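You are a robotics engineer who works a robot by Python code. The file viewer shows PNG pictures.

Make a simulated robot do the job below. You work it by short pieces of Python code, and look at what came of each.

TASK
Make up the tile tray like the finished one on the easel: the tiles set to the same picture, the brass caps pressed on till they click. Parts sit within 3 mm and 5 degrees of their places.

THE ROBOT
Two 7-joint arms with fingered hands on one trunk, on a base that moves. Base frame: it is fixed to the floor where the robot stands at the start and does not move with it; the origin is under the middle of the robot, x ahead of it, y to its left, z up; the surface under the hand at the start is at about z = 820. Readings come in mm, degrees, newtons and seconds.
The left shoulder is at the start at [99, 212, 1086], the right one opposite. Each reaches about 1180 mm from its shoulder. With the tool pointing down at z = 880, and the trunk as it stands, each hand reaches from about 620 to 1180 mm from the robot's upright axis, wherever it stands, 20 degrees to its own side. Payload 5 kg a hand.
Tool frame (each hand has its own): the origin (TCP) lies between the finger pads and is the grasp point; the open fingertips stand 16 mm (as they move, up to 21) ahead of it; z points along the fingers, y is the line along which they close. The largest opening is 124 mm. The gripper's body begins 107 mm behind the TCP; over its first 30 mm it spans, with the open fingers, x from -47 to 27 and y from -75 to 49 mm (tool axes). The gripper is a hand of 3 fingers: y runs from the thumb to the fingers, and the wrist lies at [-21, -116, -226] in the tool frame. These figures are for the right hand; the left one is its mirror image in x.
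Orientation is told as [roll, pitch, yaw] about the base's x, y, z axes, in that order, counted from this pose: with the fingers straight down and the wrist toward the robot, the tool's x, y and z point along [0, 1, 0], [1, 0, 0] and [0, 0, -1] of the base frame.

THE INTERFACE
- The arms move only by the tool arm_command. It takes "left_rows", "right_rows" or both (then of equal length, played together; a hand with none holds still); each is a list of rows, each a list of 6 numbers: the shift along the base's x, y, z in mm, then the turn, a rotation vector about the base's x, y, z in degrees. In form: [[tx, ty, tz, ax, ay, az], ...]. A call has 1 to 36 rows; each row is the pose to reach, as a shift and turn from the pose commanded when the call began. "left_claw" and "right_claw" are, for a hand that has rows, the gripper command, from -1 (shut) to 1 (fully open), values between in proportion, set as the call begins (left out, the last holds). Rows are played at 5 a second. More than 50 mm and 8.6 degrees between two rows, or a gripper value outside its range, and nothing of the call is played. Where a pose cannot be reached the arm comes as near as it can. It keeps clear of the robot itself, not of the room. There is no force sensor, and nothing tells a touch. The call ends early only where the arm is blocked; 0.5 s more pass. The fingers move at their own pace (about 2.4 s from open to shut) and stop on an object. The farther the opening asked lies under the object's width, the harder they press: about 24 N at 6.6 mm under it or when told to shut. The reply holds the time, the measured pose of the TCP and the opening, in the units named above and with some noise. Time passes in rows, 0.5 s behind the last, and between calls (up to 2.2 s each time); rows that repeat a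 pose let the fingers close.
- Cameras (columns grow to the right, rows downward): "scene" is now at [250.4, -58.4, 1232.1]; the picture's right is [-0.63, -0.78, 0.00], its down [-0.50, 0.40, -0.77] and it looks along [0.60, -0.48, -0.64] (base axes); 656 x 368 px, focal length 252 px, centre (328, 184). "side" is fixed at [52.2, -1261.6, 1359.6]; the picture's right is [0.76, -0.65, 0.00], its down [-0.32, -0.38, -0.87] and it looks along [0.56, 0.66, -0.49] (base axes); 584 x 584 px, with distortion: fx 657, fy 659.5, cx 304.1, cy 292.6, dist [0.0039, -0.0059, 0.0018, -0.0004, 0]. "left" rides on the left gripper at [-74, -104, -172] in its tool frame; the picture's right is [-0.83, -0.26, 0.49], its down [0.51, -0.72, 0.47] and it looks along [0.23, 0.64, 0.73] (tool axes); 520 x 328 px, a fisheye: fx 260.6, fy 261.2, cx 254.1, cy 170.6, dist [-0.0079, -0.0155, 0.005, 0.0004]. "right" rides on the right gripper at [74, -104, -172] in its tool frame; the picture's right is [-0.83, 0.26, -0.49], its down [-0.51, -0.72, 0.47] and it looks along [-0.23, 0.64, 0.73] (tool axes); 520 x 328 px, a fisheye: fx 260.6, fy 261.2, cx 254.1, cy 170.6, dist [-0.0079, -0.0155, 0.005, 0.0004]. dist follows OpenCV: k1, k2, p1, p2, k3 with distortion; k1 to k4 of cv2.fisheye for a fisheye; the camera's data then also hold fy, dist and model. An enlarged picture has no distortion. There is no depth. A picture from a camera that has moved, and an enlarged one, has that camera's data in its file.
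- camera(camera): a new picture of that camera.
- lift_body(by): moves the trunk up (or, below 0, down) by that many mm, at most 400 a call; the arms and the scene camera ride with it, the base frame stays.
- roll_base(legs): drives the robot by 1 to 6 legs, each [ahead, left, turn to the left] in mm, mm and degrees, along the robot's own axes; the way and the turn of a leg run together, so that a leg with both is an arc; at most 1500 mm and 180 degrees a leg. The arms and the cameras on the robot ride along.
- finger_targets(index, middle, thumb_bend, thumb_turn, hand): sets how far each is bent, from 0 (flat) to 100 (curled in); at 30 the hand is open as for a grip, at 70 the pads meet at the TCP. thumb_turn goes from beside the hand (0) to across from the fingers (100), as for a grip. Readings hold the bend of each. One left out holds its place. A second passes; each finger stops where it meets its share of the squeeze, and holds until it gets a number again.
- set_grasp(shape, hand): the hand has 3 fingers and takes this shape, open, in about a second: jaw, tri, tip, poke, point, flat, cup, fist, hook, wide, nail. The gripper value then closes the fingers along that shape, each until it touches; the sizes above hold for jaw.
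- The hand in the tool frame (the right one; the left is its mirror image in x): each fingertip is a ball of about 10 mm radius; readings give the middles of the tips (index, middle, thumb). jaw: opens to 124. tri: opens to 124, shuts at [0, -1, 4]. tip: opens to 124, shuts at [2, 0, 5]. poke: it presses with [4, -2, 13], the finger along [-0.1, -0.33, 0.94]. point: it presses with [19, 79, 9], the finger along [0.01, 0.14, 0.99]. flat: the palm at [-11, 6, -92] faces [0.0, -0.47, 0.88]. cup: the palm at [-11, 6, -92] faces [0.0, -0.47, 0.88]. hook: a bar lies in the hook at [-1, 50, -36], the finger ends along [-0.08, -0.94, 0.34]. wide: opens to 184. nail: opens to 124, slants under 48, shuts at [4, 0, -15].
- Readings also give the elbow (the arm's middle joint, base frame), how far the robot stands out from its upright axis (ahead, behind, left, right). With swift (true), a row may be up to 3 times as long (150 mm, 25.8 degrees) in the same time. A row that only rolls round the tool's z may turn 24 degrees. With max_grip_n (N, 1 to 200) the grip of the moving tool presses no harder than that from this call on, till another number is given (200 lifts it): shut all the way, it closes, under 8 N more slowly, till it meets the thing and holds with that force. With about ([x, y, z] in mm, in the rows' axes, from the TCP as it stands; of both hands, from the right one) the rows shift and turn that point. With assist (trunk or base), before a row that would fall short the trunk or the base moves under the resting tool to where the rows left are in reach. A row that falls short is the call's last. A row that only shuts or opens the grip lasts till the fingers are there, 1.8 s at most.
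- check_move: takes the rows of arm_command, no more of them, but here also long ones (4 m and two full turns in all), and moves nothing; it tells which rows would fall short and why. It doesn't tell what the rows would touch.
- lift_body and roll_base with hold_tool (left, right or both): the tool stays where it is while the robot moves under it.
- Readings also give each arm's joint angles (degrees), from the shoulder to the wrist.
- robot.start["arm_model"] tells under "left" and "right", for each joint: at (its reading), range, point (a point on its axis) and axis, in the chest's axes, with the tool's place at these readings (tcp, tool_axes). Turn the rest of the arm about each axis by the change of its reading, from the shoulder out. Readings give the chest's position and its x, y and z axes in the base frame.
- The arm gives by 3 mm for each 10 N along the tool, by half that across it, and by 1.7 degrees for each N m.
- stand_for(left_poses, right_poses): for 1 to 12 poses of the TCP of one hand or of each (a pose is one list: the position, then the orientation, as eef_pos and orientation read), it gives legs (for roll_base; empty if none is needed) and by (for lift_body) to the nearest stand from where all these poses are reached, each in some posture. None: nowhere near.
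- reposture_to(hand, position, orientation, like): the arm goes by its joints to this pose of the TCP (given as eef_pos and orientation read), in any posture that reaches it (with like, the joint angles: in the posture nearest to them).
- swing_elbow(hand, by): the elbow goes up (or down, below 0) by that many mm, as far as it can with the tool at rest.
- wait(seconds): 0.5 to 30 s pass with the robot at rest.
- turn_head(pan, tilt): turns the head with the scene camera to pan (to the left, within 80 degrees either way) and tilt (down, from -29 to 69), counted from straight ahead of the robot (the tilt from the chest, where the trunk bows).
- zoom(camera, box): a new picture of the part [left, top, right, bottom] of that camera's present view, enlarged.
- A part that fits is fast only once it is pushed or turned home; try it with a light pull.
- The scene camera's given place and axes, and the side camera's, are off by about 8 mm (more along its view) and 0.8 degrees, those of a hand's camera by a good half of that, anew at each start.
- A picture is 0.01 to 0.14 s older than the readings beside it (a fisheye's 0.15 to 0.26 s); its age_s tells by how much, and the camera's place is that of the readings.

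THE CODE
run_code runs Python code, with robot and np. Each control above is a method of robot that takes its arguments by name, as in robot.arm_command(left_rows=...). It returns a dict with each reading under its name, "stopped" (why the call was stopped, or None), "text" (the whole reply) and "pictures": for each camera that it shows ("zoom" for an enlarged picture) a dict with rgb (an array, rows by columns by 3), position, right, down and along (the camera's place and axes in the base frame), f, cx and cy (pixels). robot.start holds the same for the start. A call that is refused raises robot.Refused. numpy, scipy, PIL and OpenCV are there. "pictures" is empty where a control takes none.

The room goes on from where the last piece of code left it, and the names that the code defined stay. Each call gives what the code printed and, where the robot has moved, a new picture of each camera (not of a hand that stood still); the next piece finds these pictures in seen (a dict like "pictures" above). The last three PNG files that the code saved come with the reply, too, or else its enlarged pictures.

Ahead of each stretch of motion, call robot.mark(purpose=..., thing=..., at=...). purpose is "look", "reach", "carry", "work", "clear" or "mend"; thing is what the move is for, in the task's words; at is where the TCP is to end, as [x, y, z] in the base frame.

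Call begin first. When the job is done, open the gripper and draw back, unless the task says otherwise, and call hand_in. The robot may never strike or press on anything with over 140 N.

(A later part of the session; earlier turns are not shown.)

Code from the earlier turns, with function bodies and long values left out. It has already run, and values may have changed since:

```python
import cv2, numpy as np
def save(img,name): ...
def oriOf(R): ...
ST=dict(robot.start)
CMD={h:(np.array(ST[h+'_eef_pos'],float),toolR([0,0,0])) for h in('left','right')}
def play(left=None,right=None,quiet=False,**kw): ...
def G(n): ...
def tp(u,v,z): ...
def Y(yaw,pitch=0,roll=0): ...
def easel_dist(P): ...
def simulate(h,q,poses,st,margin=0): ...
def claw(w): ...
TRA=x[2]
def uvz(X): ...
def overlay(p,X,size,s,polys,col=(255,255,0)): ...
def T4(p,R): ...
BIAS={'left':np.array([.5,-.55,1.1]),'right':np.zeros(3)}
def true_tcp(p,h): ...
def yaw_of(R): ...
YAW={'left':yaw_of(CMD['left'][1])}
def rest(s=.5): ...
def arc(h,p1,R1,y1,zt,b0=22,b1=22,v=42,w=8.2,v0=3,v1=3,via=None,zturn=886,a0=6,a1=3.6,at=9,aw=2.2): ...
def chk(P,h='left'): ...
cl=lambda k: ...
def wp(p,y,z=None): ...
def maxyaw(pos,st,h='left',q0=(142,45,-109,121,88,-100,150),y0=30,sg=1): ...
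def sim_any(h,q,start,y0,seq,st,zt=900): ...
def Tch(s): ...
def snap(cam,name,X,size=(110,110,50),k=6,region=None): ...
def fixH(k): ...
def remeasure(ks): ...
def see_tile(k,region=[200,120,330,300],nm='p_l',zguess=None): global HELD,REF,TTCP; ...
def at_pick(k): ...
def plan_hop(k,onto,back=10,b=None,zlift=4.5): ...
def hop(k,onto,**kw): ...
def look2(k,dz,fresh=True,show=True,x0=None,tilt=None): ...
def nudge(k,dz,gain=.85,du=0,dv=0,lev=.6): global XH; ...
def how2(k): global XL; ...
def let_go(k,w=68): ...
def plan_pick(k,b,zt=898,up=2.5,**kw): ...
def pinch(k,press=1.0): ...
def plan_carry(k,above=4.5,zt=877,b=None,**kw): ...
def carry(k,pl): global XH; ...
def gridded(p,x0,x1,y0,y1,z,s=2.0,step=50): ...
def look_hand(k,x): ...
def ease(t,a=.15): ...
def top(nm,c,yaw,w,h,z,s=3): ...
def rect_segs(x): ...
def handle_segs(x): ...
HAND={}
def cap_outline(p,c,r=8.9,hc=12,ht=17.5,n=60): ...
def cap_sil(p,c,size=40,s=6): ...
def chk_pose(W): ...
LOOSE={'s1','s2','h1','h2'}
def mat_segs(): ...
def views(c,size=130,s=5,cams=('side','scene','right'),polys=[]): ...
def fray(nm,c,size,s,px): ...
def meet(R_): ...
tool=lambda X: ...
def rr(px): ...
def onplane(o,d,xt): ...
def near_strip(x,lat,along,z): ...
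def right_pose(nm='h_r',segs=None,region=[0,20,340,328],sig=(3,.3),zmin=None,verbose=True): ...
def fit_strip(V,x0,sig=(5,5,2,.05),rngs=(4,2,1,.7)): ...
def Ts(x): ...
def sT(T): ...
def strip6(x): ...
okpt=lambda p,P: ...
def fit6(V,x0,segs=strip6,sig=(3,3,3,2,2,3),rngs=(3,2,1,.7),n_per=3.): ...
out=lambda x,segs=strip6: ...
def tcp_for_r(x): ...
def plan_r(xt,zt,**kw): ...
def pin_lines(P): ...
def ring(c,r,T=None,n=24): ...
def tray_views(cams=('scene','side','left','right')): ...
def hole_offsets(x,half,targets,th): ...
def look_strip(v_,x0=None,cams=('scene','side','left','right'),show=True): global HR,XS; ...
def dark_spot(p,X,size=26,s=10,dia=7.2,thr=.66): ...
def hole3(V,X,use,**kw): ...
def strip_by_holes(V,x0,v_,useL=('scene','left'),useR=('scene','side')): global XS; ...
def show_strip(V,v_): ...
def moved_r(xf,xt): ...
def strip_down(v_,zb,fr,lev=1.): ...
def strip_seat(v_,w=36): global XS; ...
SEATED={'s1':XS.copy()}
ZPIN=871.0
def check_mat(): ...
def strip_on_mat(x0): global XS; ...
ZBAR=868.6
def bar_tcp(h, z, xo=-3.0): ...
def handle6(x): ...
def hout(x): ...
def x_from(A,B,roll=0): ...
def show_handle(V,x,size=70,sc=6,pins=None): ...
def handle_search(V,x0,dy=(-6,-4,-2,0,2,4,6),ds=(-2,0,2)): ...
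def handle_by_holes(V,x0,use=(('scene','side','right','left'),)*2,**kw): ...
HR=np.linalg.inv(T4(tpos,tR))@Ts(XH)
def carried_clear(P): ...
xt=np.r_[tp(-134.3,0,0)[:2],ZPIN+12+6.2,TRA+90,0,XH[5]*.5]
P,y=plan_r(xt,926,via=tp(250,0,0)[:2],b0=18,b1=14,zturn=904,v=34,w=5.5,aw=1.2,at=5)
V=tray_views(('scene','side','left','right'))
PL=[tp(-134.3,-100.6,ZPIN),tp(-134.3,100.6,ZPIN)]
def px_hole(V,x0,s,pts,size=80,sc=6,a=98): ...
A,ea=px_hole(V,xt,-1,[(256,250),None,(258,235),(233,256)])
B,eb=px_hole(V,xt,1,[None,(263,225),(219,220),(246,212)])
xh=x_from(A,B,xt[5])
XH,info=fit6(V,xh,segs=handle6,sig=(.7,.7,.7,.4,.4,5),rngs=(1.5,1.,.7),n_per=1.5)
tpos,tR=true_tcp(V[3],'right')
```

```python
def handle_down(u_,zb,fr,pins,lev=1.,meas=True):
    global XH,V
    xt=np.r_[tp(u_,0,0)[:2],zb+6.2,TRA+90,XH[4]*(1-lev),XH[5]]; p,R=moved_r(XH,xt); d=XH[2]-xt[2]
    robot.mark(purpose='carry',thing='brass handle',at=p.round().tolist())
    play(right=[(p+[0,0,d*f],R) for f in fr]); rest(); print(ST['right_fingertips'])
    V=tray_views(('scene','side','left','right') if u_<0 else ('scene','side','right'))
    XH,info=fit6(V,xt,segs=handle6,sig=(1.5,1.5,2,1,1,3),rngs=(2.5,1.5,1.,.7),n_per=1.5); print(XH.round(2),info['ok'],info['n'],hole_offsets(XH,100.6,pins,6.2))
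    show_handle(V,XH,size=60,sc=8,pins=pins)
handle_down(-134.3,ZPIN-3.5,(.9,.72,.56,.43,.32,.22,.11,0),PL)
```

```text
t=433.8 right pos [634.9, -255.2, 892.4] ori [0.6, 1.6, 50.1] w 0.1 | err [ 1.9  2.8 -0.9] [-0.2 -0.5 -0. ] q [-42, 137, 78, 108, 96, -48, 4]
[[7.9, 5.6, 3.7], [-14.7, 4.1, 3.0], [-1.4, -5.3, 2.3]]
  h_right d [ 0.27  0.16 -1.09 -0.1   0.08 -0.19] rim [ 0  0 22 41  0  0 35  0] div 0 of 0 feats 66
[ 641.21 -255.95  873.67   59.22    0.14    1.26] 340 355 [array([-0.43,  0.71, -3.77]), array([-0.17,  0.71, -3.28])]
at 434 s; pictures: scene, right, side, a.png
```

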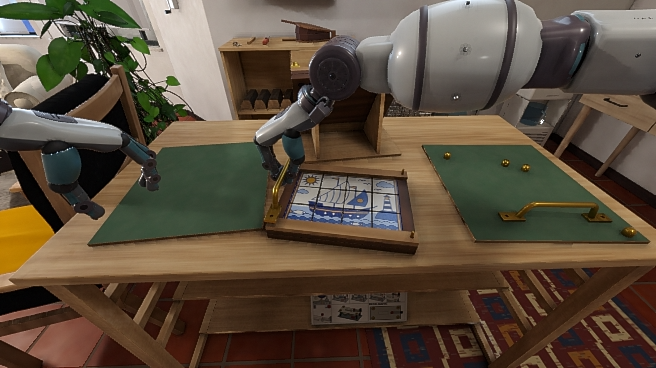

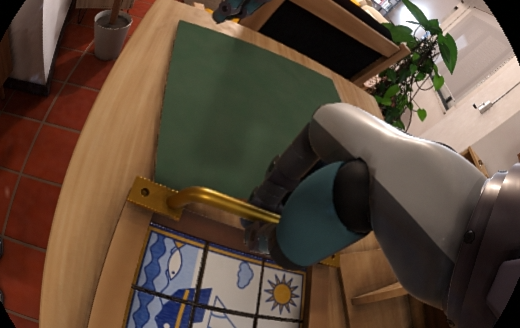

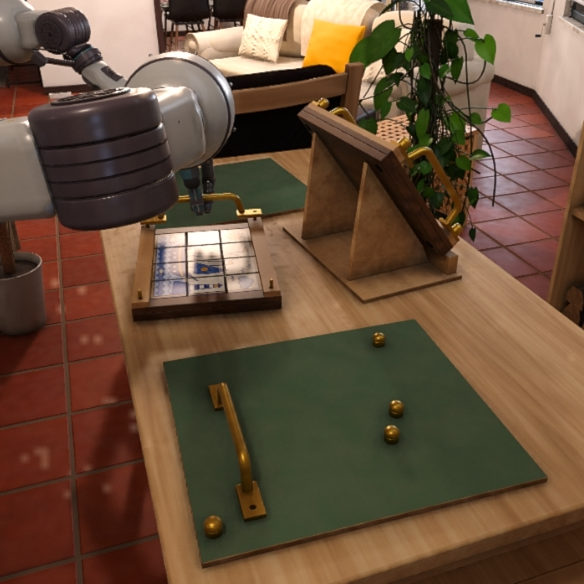

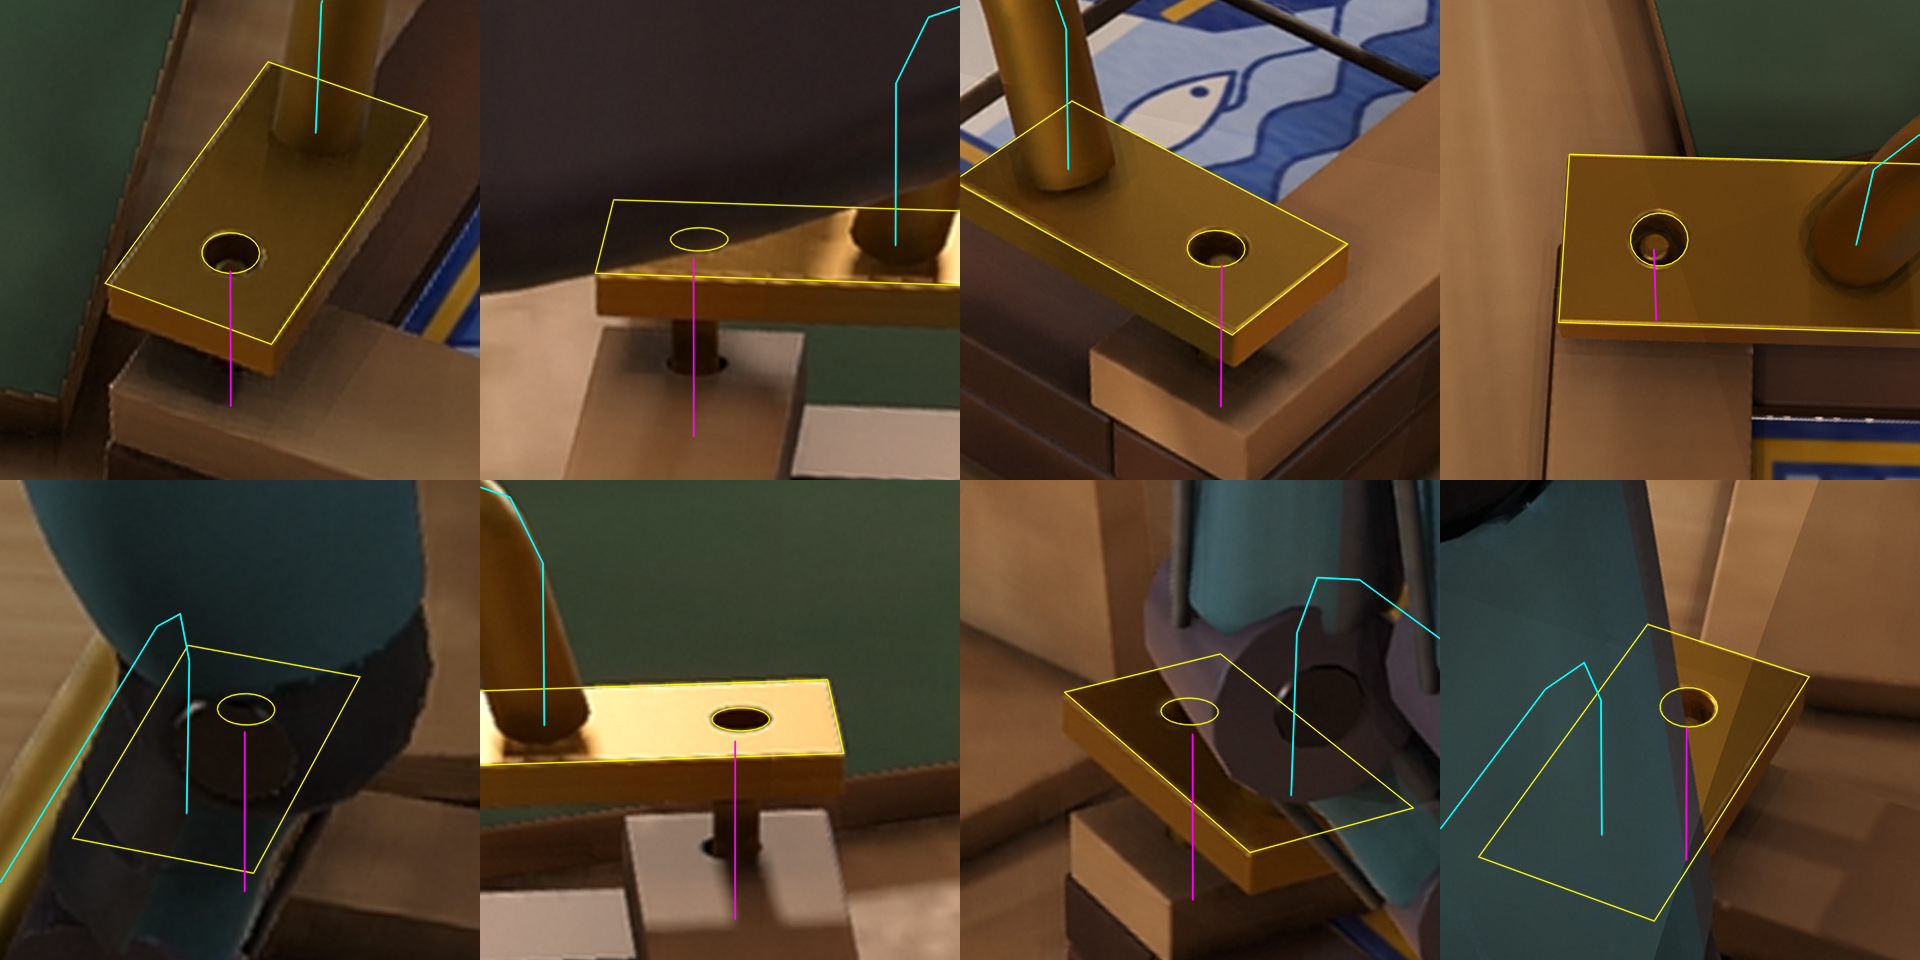

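```python
ZSTRIP=856.5
def handle_seat(u_,pins,w=36):
    global XH,V
    cams=('scene','side','left','right') if u_<0 else ('scene','side','right')
    xt=np.r_[tp(u_,0,0)[:2],ZSTRIP+6.2,TRA+90,0,XH[5]*.5]; p,R=moved_r(XH,xt); d=XH[2]-xt[2]
    robot.mark(purpose='carry',thing='brass handle',at=p.round().tolist())
    play(right=[(p+[0,0,d*f],R) for f in(.86,.63,.38,.17,.04,-.03)])
    V=tray_views(cams); XH,info=fit6(V,xt,segs=handle6,sig=(1,1,2,.5,1,3),rngs=(2.5,1.5,1.,.7),n_per=1.5); print('feet over the strip',round(XH[2]-6.2-ZSTRIP,2),XH.round(2),info['ok'],info['n'])
    if abs(XH[2]-6.2-ZSTRIP)<1.5 and abs(XH[4])<.6:
        robot.mark(purpose='clear',thing='brass handle',at=(p+[0,0,50]).round().tolist())
        play(right=[CMD['right']],right_claw=claw(w)); print(ST['right_fingertips']); V=tray_views(cams)
        XH,info=fit6(V,np.r_[xt[:5],0],segs=handle6,sig=(1,1,2,.5,1,3),rngs=(2,1.,.7),n_per=1.5); print('let go',round(XH[2]-6.2-ZSTRIP,2),(uvz(XH[:3])-[u_,0,0]).round(2),XH.round(2),info['ok'],info['n'])
    show_handle(V,XH,size=60,sc=8,pins=pins)
handle_seat(-134.3,PL)
```

```text
t=435.7 right pos [635.2, -255.9, 882.3] ori [1.0, 2.2, 50.2] w 0.1 | err [2.7 1.7 0.3] [ 0.1 -0.2 -0. ] q [-42, 138, 77, 107, 96, -48, 4]
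  h_right d [ 0.76 -0.1  -1.6  -0.07  0.05 -0.01] rim [ 0  5 19 38  0  0 33  1] div 0 of 0 feats 65
feet over the strip 0.41 [ 640.75 -256.13  863.11   59.34   -0.02    0.39] 326 390
t=437.5 right pos [635.1, -255.8, 882.3] ori [1.0, 2.2, 50.2] w 35.4 | err [2.6 1.8 0.3] [ 0.1 -0.2 -0. ] q [-42, 138, 77, 107, 96, -48, 4]
[[8.3, 27.0, 4.6], [-15.0, 27.4, 5.0], [-0.6, -28.8, 2.9]]
  h_right d [ 0.63  0.26 -1.26 -0.01  0.06  0.01] rim [ 0  5 32 38  0  1 31  0] div 0 of 0 feats 45
let go -0.04 [  0.02   0.26 862.66] [ 640.74 -255.88  862.66   59.31    0.1    -0.36] 310 367
at 438 s; pictures: scene, right, side, a.png
```

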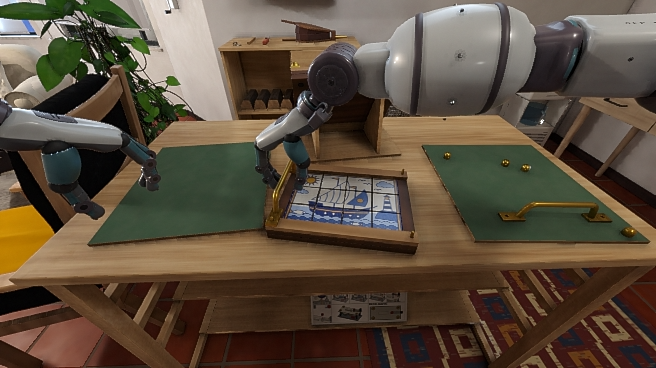

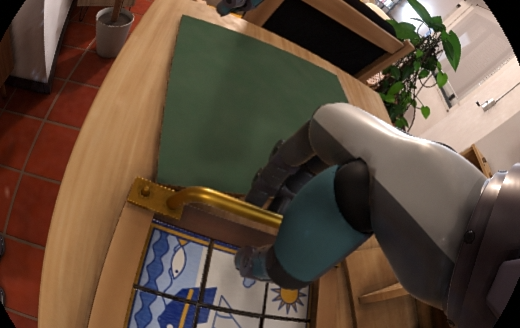

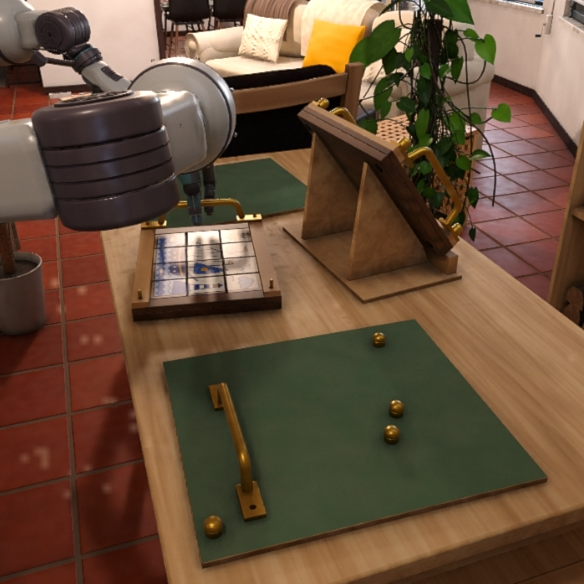

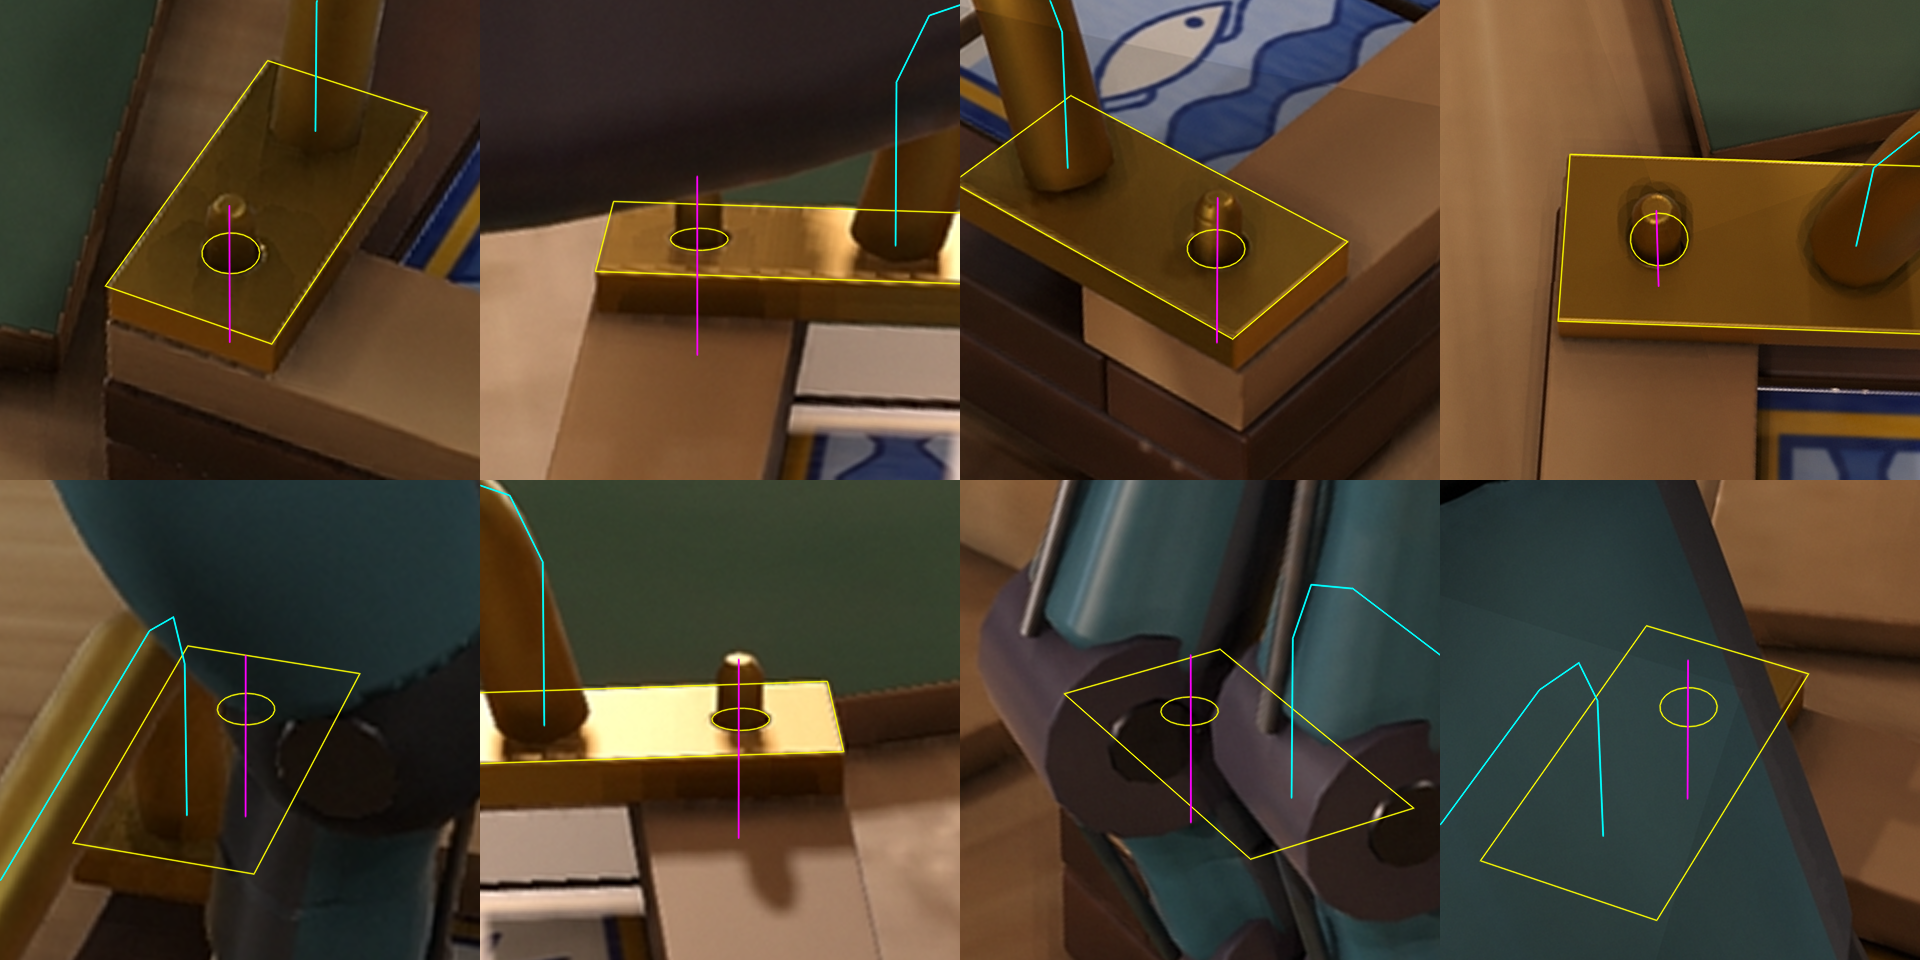

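```python
SEATED['h1']=XH.copy(); LOOSE.discard('h1')
YAW['right']=yaw_of(CMD['right'][1])
h=HAND['h2']; y=h[2]-8.7; R1=Y(y); BIAS['right']=np.array([1.2,.6,-.9])
p1=np.r_[h[:2],854.2]-R1@np.array([-3.5,3.5,0])-BIAS['right']
P=arc('right',p1,R1,y,938,b0=14,b1=40,v=46,v0=3,v1=3,zturn=924,a0=6,w=8.2); s=simulate('right',np.array(ST['right_joint angles']),P,ST); print(len(P),s)
for p,R in P[:8]+P[-9:]: print(uvz(p).round(0),p.round(0),oriOf(R).round(1))
ok=chk(P,'right')
```

```text
26 (array([-28.84,  73.19,  68.39, 127.68,  59.54, -70.15,  47.4 ]), 0.3, 133, 154, 6)
[-129.   -6.  885.] [ 633. -258.  885.] [ 1.1  2.4 50.2]
[-129.   -6.  894.] [ 633. -258.  894.] [ 1.1  2.4 50.2]
[-129.   -6.  908.] [ 633. -258.  908.] [ 1.1  2.4 50.2]
[-128.   -6.  926.] [ 632. -258.  926.] [ 1.1  2.4 50.2]
[-121.   -6.  937.] [ 629. -264.  937.] [ 1.1  2.4 49.7]
[-103.   -5.  938.] [ 620. -280.  938.] [ 1.1  2.3 48.1]
[-76.  -4. 938.] [ 607. -304.  938.] [ 1.   2.2 44.1]
[-40.  -3. 938.] [ 590. -335.  938.] [ 1.   2.1 38.6]
[397.  13. 938.] [ 380. -719.  938.] [  0.    0.1 -28.8]
[424.  14. 935.] [ 367. -743.  935.] [  0.    0.  -31.9]
[440.  14. 922.] [ 360. -757.  922.] [  0.    0.  -32.5]
[445.  14. 903.] [ 357. -761.  903.] [  0.    0.  -32.5]
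[446.  14. 887.] [ 357. -762.  887.] [  0.    0.  -32.5]
[446.  14. 874.] [ 357. -762.  874.] [  0.    0.  -32.5]
[446.  14. 864.] [ 357. -762.  864.] [  0.    0.  -32.5]
[446.  14. 858.] [ 357. -762.  858.] [  0.    0.  -32.5]
[446.  14. 855.] [ 357. -762.  855.] [  0.    0.  -32.5]
every row is in reach
at 438 s; pictures: scene, side
```

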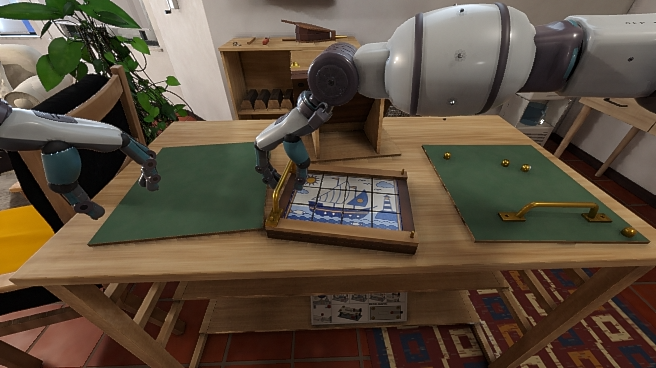

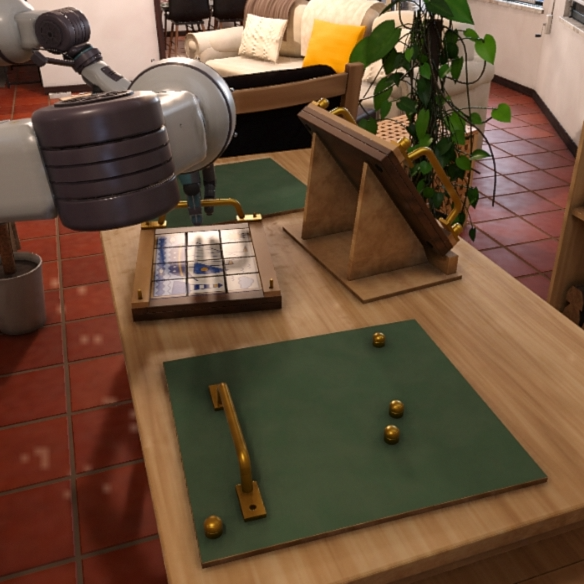

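```python
robot.mark(purpose='reach',thing='brass handle',at=p1.round().tolist())
play(right=P); YAW['right']=y; print(ST['right_fingertips'])
pr,tpos,tR=right_pose()
print('bar in tool',tR.T@(np.r_[h[:2],ZBAR]-tpos))
c=np.r_[h[:2],870]; save(np.hstack(views(c,110,6,cams=('side','scene'))+[overlay(pr,c,110,6,[])]),'a.png')
```

```text
t=443.0 right pos [358.7, -759.8, 852.7] ori [-0.2, 0.0, -32.5] w 35.3 | err [ 1.9  1.9 -2.4] [-0.2  0.1  0. ] q [-30, 74, 69, 128, 59, -70, 48]
[[8.3, 27.0, 4.6], [-15.0, 27.4, 5.0], [-0.6, -28.8, 2.9]]
  h_r d [ 0.31 -1.09 -1.4   0.03  0.05 -0.31] rim [  0   0   0   2  13   2 104   0] div 225 of 225 feats 0
true tcp [ 358.34 -760.92  856.13] -cmd [1.54 0.77 1.03] [ -0.23   0.03 -32.3 ]
bar in tool [ -3.89   3.29 -12.46]
at 443 s; pictures: scene, right, side, a.png
```

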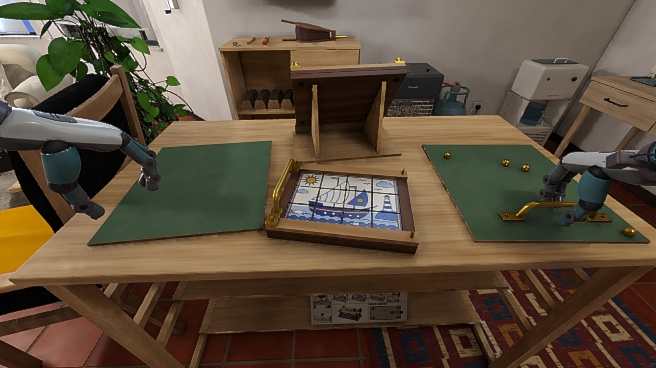

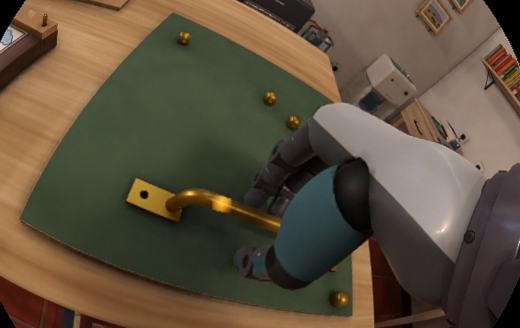

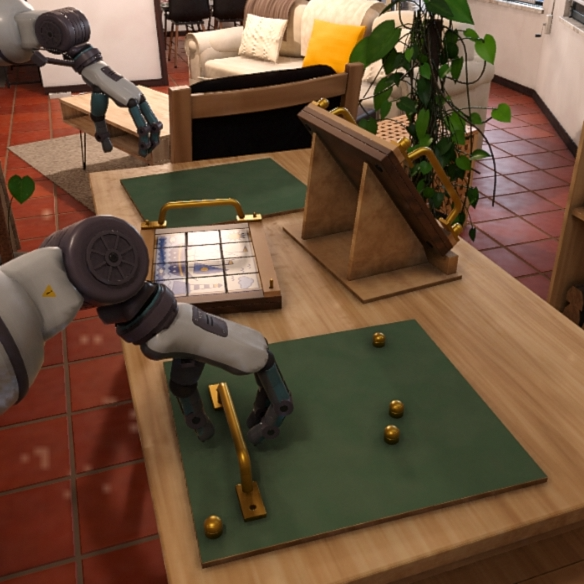

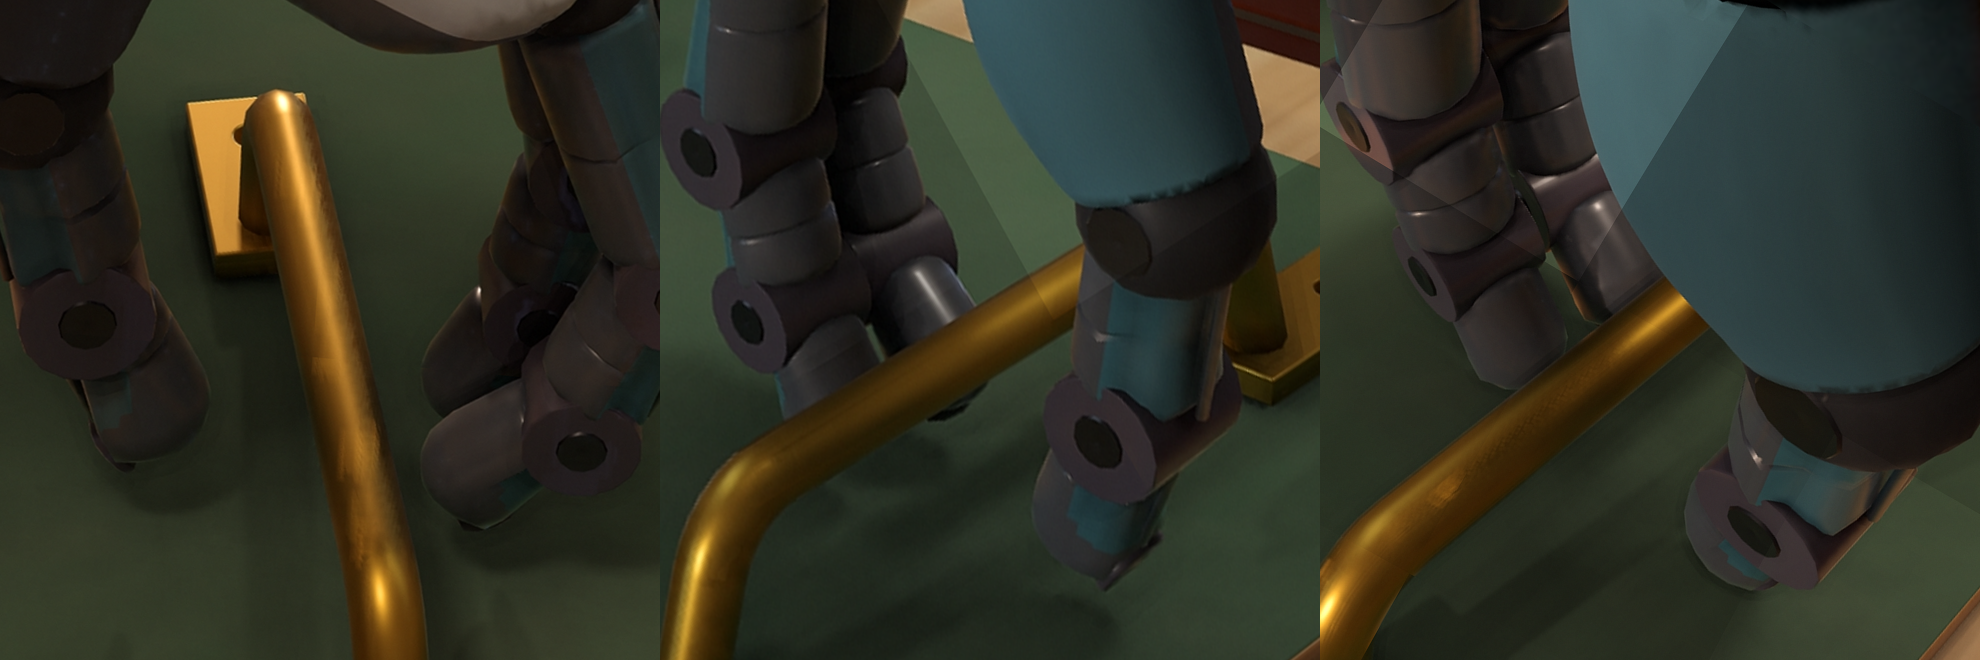

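```python
play(right=[CMD['right']],right_claw=-1,max_grip_n=20); print(ST['right_fingertips'])
p,R=CMD['right']
robot.mark(purpose='carry',thing='brass handle',at=(p+[0,0,24]).round().tolist())
play(right=[(p+[0,0,z],R) for z in (1.5,5,11,17,21.5,24)]); rest(); print(ST['right_fingertips'])
MATS=mat_segs()[6:]
pr,tpos,tR=right_pose(segs=MATS,sig=(1.5,.15))
snap('scene','h_sc',None,region=[480,170,640,240]); snap('side','h_sd',None,region=[180,340,300,535]); V=[G('h_sc'),G('h_sd'),pr]
x0=sT(T4(tpos,tR)@HR); print(x0.round(2))
XH=handle_search(V,x0,dy=(-4,-2,0,2,4),ds=(-2,0,2))
show_handle(V,XH,size=70,sc=7)
```

```text
t=444.9 right pos [358.7, -759.8, 853.0] ori [-0.1, 0.0, -32.4] w 0.0 | err [ 1.9  1.9 -2.1] [-0.1  0.1  0.1] q [-30, 74, 69, 128, 59, -70, 48]
[[8.2, 6.5, 6.0], [-14.7, 6.1, 5.0], [-0.1, -9.7, 3.5]]
t=446.5 right pos [359.5, -759.9, 880.0] ori [-0.1, -0.1, -32.4] w 0.0 | err [2.7 1.8 0.9] [-0.1 -0.   0.1] q [-28, 74, 71, 128, 62, -73, 47]
[[7.7, 5.3, 5.0], [-16.0, 2.1, 3.1], [-1.7, -7.9, 1.8]]
  h_r d [-0.3  -0.3  -0.13  0.09  0.05 -0.2 ] rim [112  17 113 126] div 0 of 0 feats 0
true tcp [ 358.54 -761.06  878.55] -cmd [ 1.74  0.63 -0.55] [ -0.14  -0.05 -32.35]
[ 362.26 -766.9   859.8   -24.29    0.73    3.18]
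[ 359.27 -768.08  860.26  -18.78    1.88   -1.19] 209 / 262 [96 63 50]
at 447 s; pictures: scene, right, side, a.png
```

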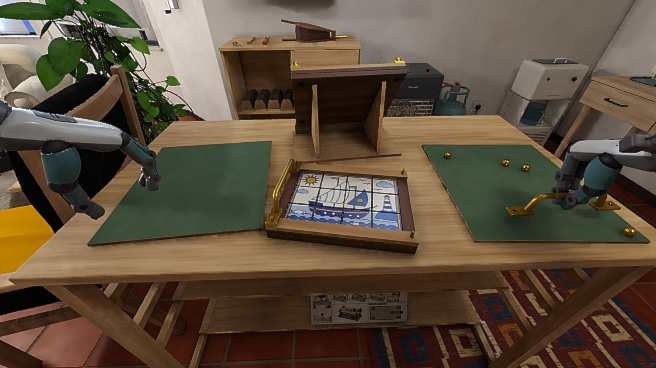

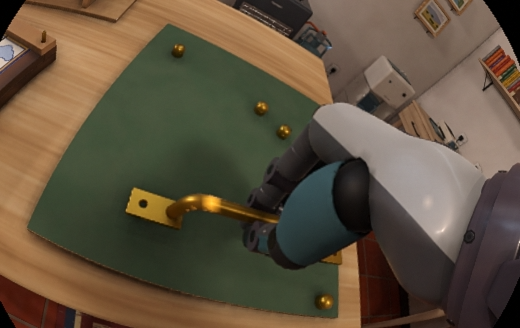

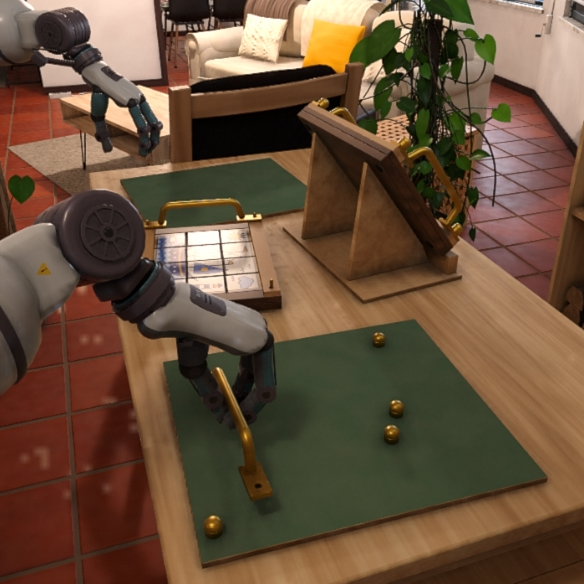

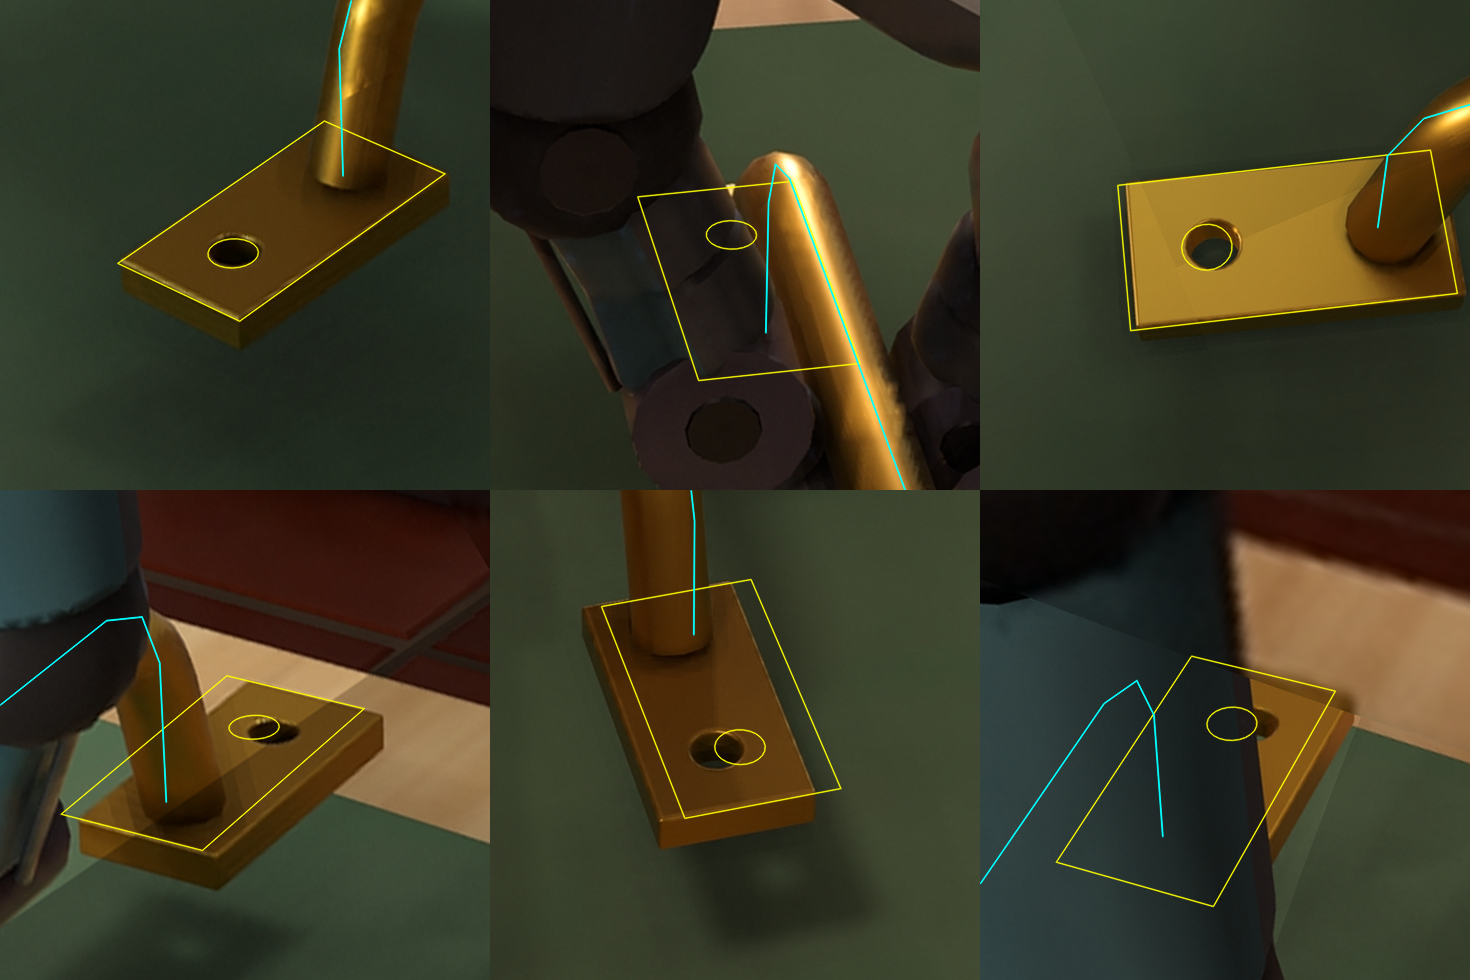

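```python
A,ea=px_hole(V,XH,-1,[(235,251),None,(232,245)],size=70,sc=7); B,eb=px_hole(V,XH,1,[(272,241),(227,261),None],size=70,sc=7)
print(A,ea,B,eb,np.linalg.norm(B-A)); xh=x_from(A,B,XH[5])
XH,info=fit6(V,xh,segs=handle6,sig=(1,1,1,.5,.5,5),rngs=(1.5,1.,.7),n_per=1.5); print(xh.round(2),XH.round(2),info['ok'],info['n'],info['cnt'].tolist())
HR=np.linalg.inv(T4(tpos,tR))@Ts(XH); print(HR.round(3))
PR=[tp(134.3,-100.6,ZPIN),tp(134.3,100.6,ZPIN)]
xt=np.r_[tp(134.3,0,0)[:2],ZPIN+12+6.2,TRA+90,0,XH[5]*.5]; BIAS['right']=np.array([1.2,1.,-.6])
P,y=plan_r(xt,924,b0=22,b1=12,zturn=900,v=30,w=6,aw=1.4,at=5); chk(P,'right'); print(carried_clear(P))
for p,R in P: print(uvz(p).round(0),oriOf(R).round(1))
```

```text
[ 391.61 -673.75  856.72] [0.01, 0.01] [ 323.89 -862.2   863.64] [0.14, 0.14] 200.36781175708097
[ 357.75 -767.98  860.18  -19.77    1.98   -1.19] [ 357.78 -767.58  860.25  -19.77    1.89   -1.33] 288 302 [[15, 22, 29, 15, 29, 30], [15, 30, 29, 4, 0, 12], [0, 0, 0, 0, 28, 30]]
[[-0.98  0.22  0.04 -5.87]
 [ 0.22  0.98  0.02  2.83]
 [-0.03  0.02 -1.   18.31]
 [ 0.    0.    0.    1.  ]]
23 rows to [ 496.3 -486.2  908.3] [ 1.9 -0.3 46.7] (array([-31.34, 104.72,  69.72, 119.59, 108.02, -53.18, -17.42]), 0.3, 199, 156, 6)
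every row is in reach
[306. 307. 309. 310. 309. 308. 308. 311. 309. 304. 280. 257. 230. 204. 182. 165. 154. 147. 142. 140. 137. 135. 134.]
[446.  14. 883.] [  0.    0.  -32.5]
[446.  14. 891.] [  0.    0.  -32.5]
[446.  14. 904.] [  0.   -0.  -32.5]
[442.  14. 916.] [  0.   -0.  -31.6]
[433.  14. 923.] [  0.1  -0.  -30. ]
[417.  13. 924.] [  0.1  -0.  -26.5]
[397.  11. 924.] [  0.3  -0.  -21. ]
[375.  10. 924.] [  0.4  -0.1 -15.1]
[354.   8. 924.] [ 0.5 -0.1 -9.3]
[332.   7. 924.] [ 0.7 -0.1 -3.4]
[311.   5. 924.] [ 0.8 -0.1  2.5]
[289.   4. 924.] [ 1.  -0.1  8.4]
[268.   2. 924.] [ 1.1 -0.2 14.2]
[246.   1. 924.] [ 1.2 -0.2 20.1]
[224.  -0. 924.] [ 1.4 -0.2 26. ]
[203.  -2. 924.] [ 1.5 -0.2 31.8]
[181.  -3. 924.] [ 1.6 -0.3 37.7]
[163.  -5. 924.] [ 1.8 -0.3 42.6]
[148.  -6. 924.] [ 1.8 -0.3 45.2]
[140.  -6. 921.] [ 1.8 -0.3 46.2]
[137.  -6. 915.] [ 1.9 -0.3 46.6]
[137.  -6. 911.] [ 1.9 -0.3 46.7]
[137.  -6. 908.] [ 1.9 -0.3 46.7]
at 447 s; pictures: scene, side
```

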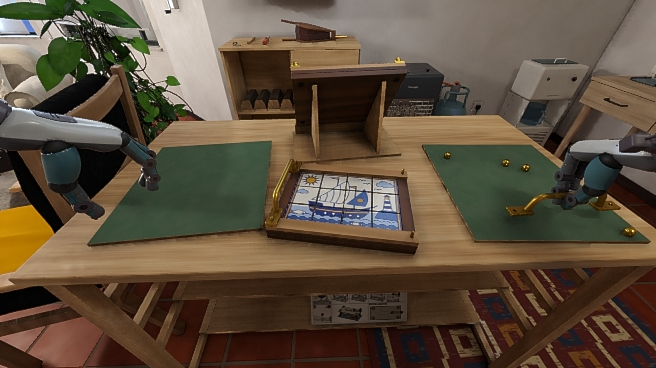

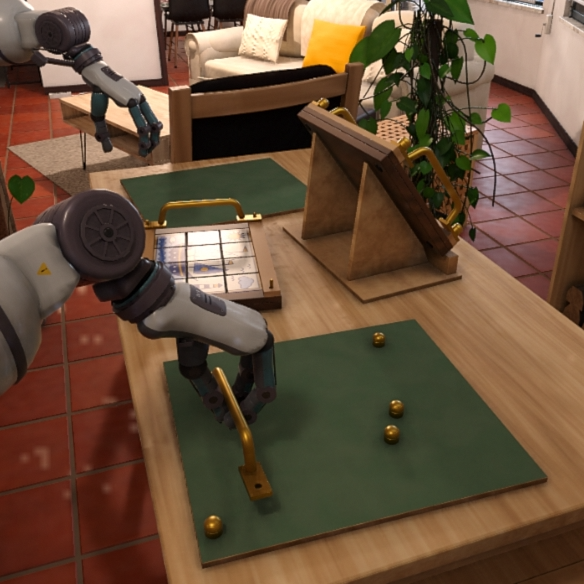

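```python
robot.mark(purpose='carry',thing='brass handle',at=P[-1][0].round().tolist())
play(right=P); YAW['right']=y; rest(); print(ST['right_fingertips'])
V=tray_views(('scene','side','right'))
show_handle(V,xt,size=70,sc=7,pins=PR)
```

```text
t=452.1 right pos [497.6, -486.4, 909.3] ori [1.5, -0.4, 46.8] w 0.0 | err [ 1.3 -0.2  1. ] [-0.2 -0.3  0.1] q [-31, 105, 69, 120, 108, -53, -18]
[[7.7, 5.3, 5.0], [-16.0, 2.1, 3.1], [-1.7, -7.9, 1.8]]
  h_right d [-0.43  0.79 -1.81 -0.21  0.33 -0.08] rim [36  2 27 57 27  1 61  1] div 0 of 0 feats 172
at 453 s; pictures: scene, right, side, a.png
```

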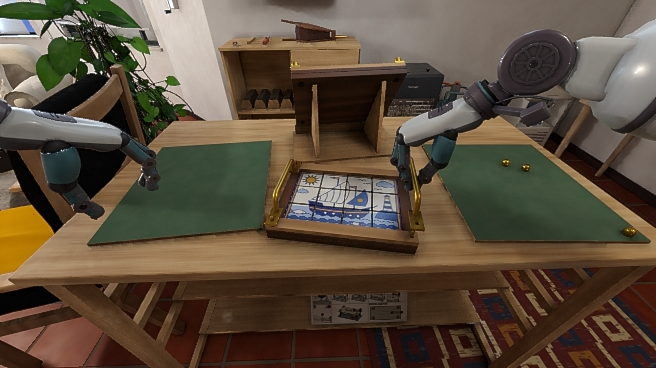

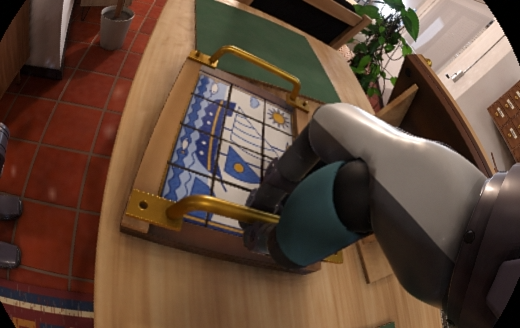

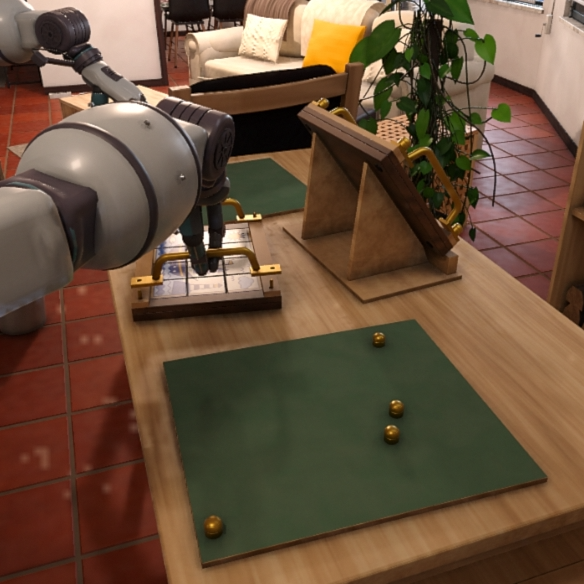

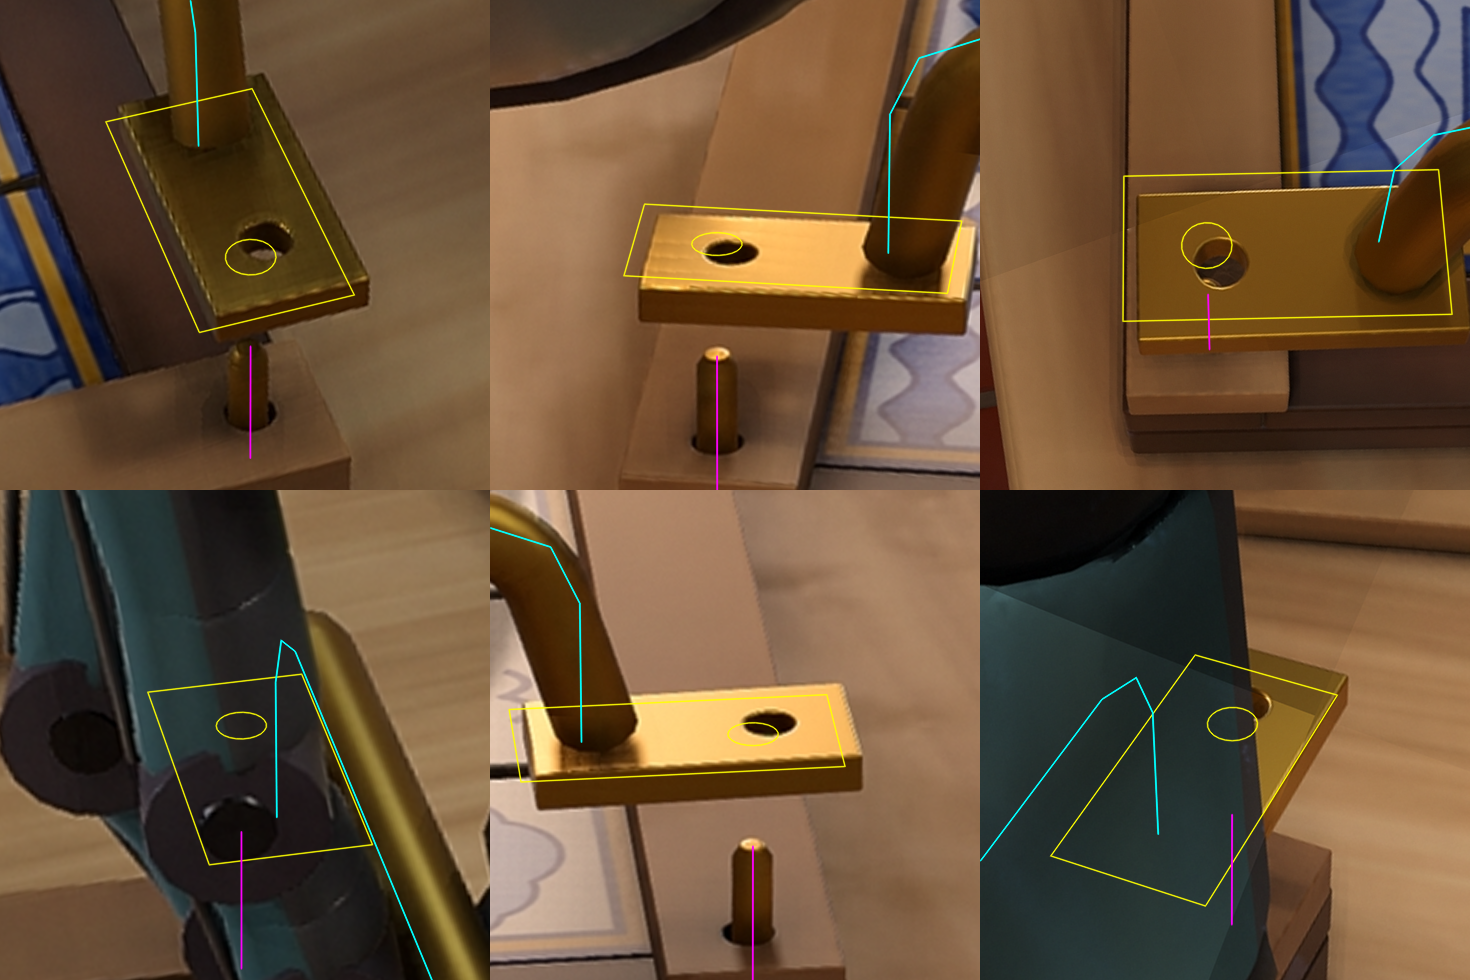

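```python
A,ea=px_hole(V,xt,-1,[(266,241),(240,252),(240,263)],size=70,sc=7); B,eb=px_hole(V,xt,1,[None,(279,233),(265,216)],size=70,sc=7)
print(uvz(A),ea,uvz(B),eb,np.linalg.norm(B-A)); xh=x_from(A,B,xt[5])
XH,info=fit6(V,xh,segs=handle6,sig=(1,1,1,.5,.5,5),rngs=(1.5,1.,.7),n_per=1.5); print(xh.round(2),XH.round(2),info['ok'],info['n'],info['cnt'].tolist(),info['sd'].round(2))
print(hole_offsets(XH,100.6,PR,6.2)); show_handle(V,XH,size=60,sc=8,pins=PR)
tpos,tR=true_tcp(V[2],'right'); print(tpos-CMD['right'][0], (np.linalg.inv(T4(tpos,tR))@Ts(XH)).round(3))
```

```text
[137.31 -98.52 889.5 ] [0.06, 0.22, 0.19] [135.36 102.79 891.27] [0.08, 0.08] 201.32978098538996
[ 504.17 -489.52  890.39   59.85    0.5    -0.67] [ 504.53 -489.22  890.16   60.07    0.46   -0.58] 268 302 [[0, 10, 6, 15, 22, 30], [15, 24, 30, 11, 24, 25], [0, 0, 0, 4, 25, 27]] [0.05 0.04 0.04 0.02 0.02 0.16]
[array([ 3.02,  2.36, 12.16]), array([ 0.3 ,  2.33, 13.77])]
[ 0.47 -1.35  0.51] [[-0.97  0.23  0.04 -7.26]
 [ 0.23  0.97  0.01  4.  ]
 [-0.03  0.02 -1.   18.46]
 [ 0.    0.    0.    1.  ]]
at 453 s; pictures: a.png
```

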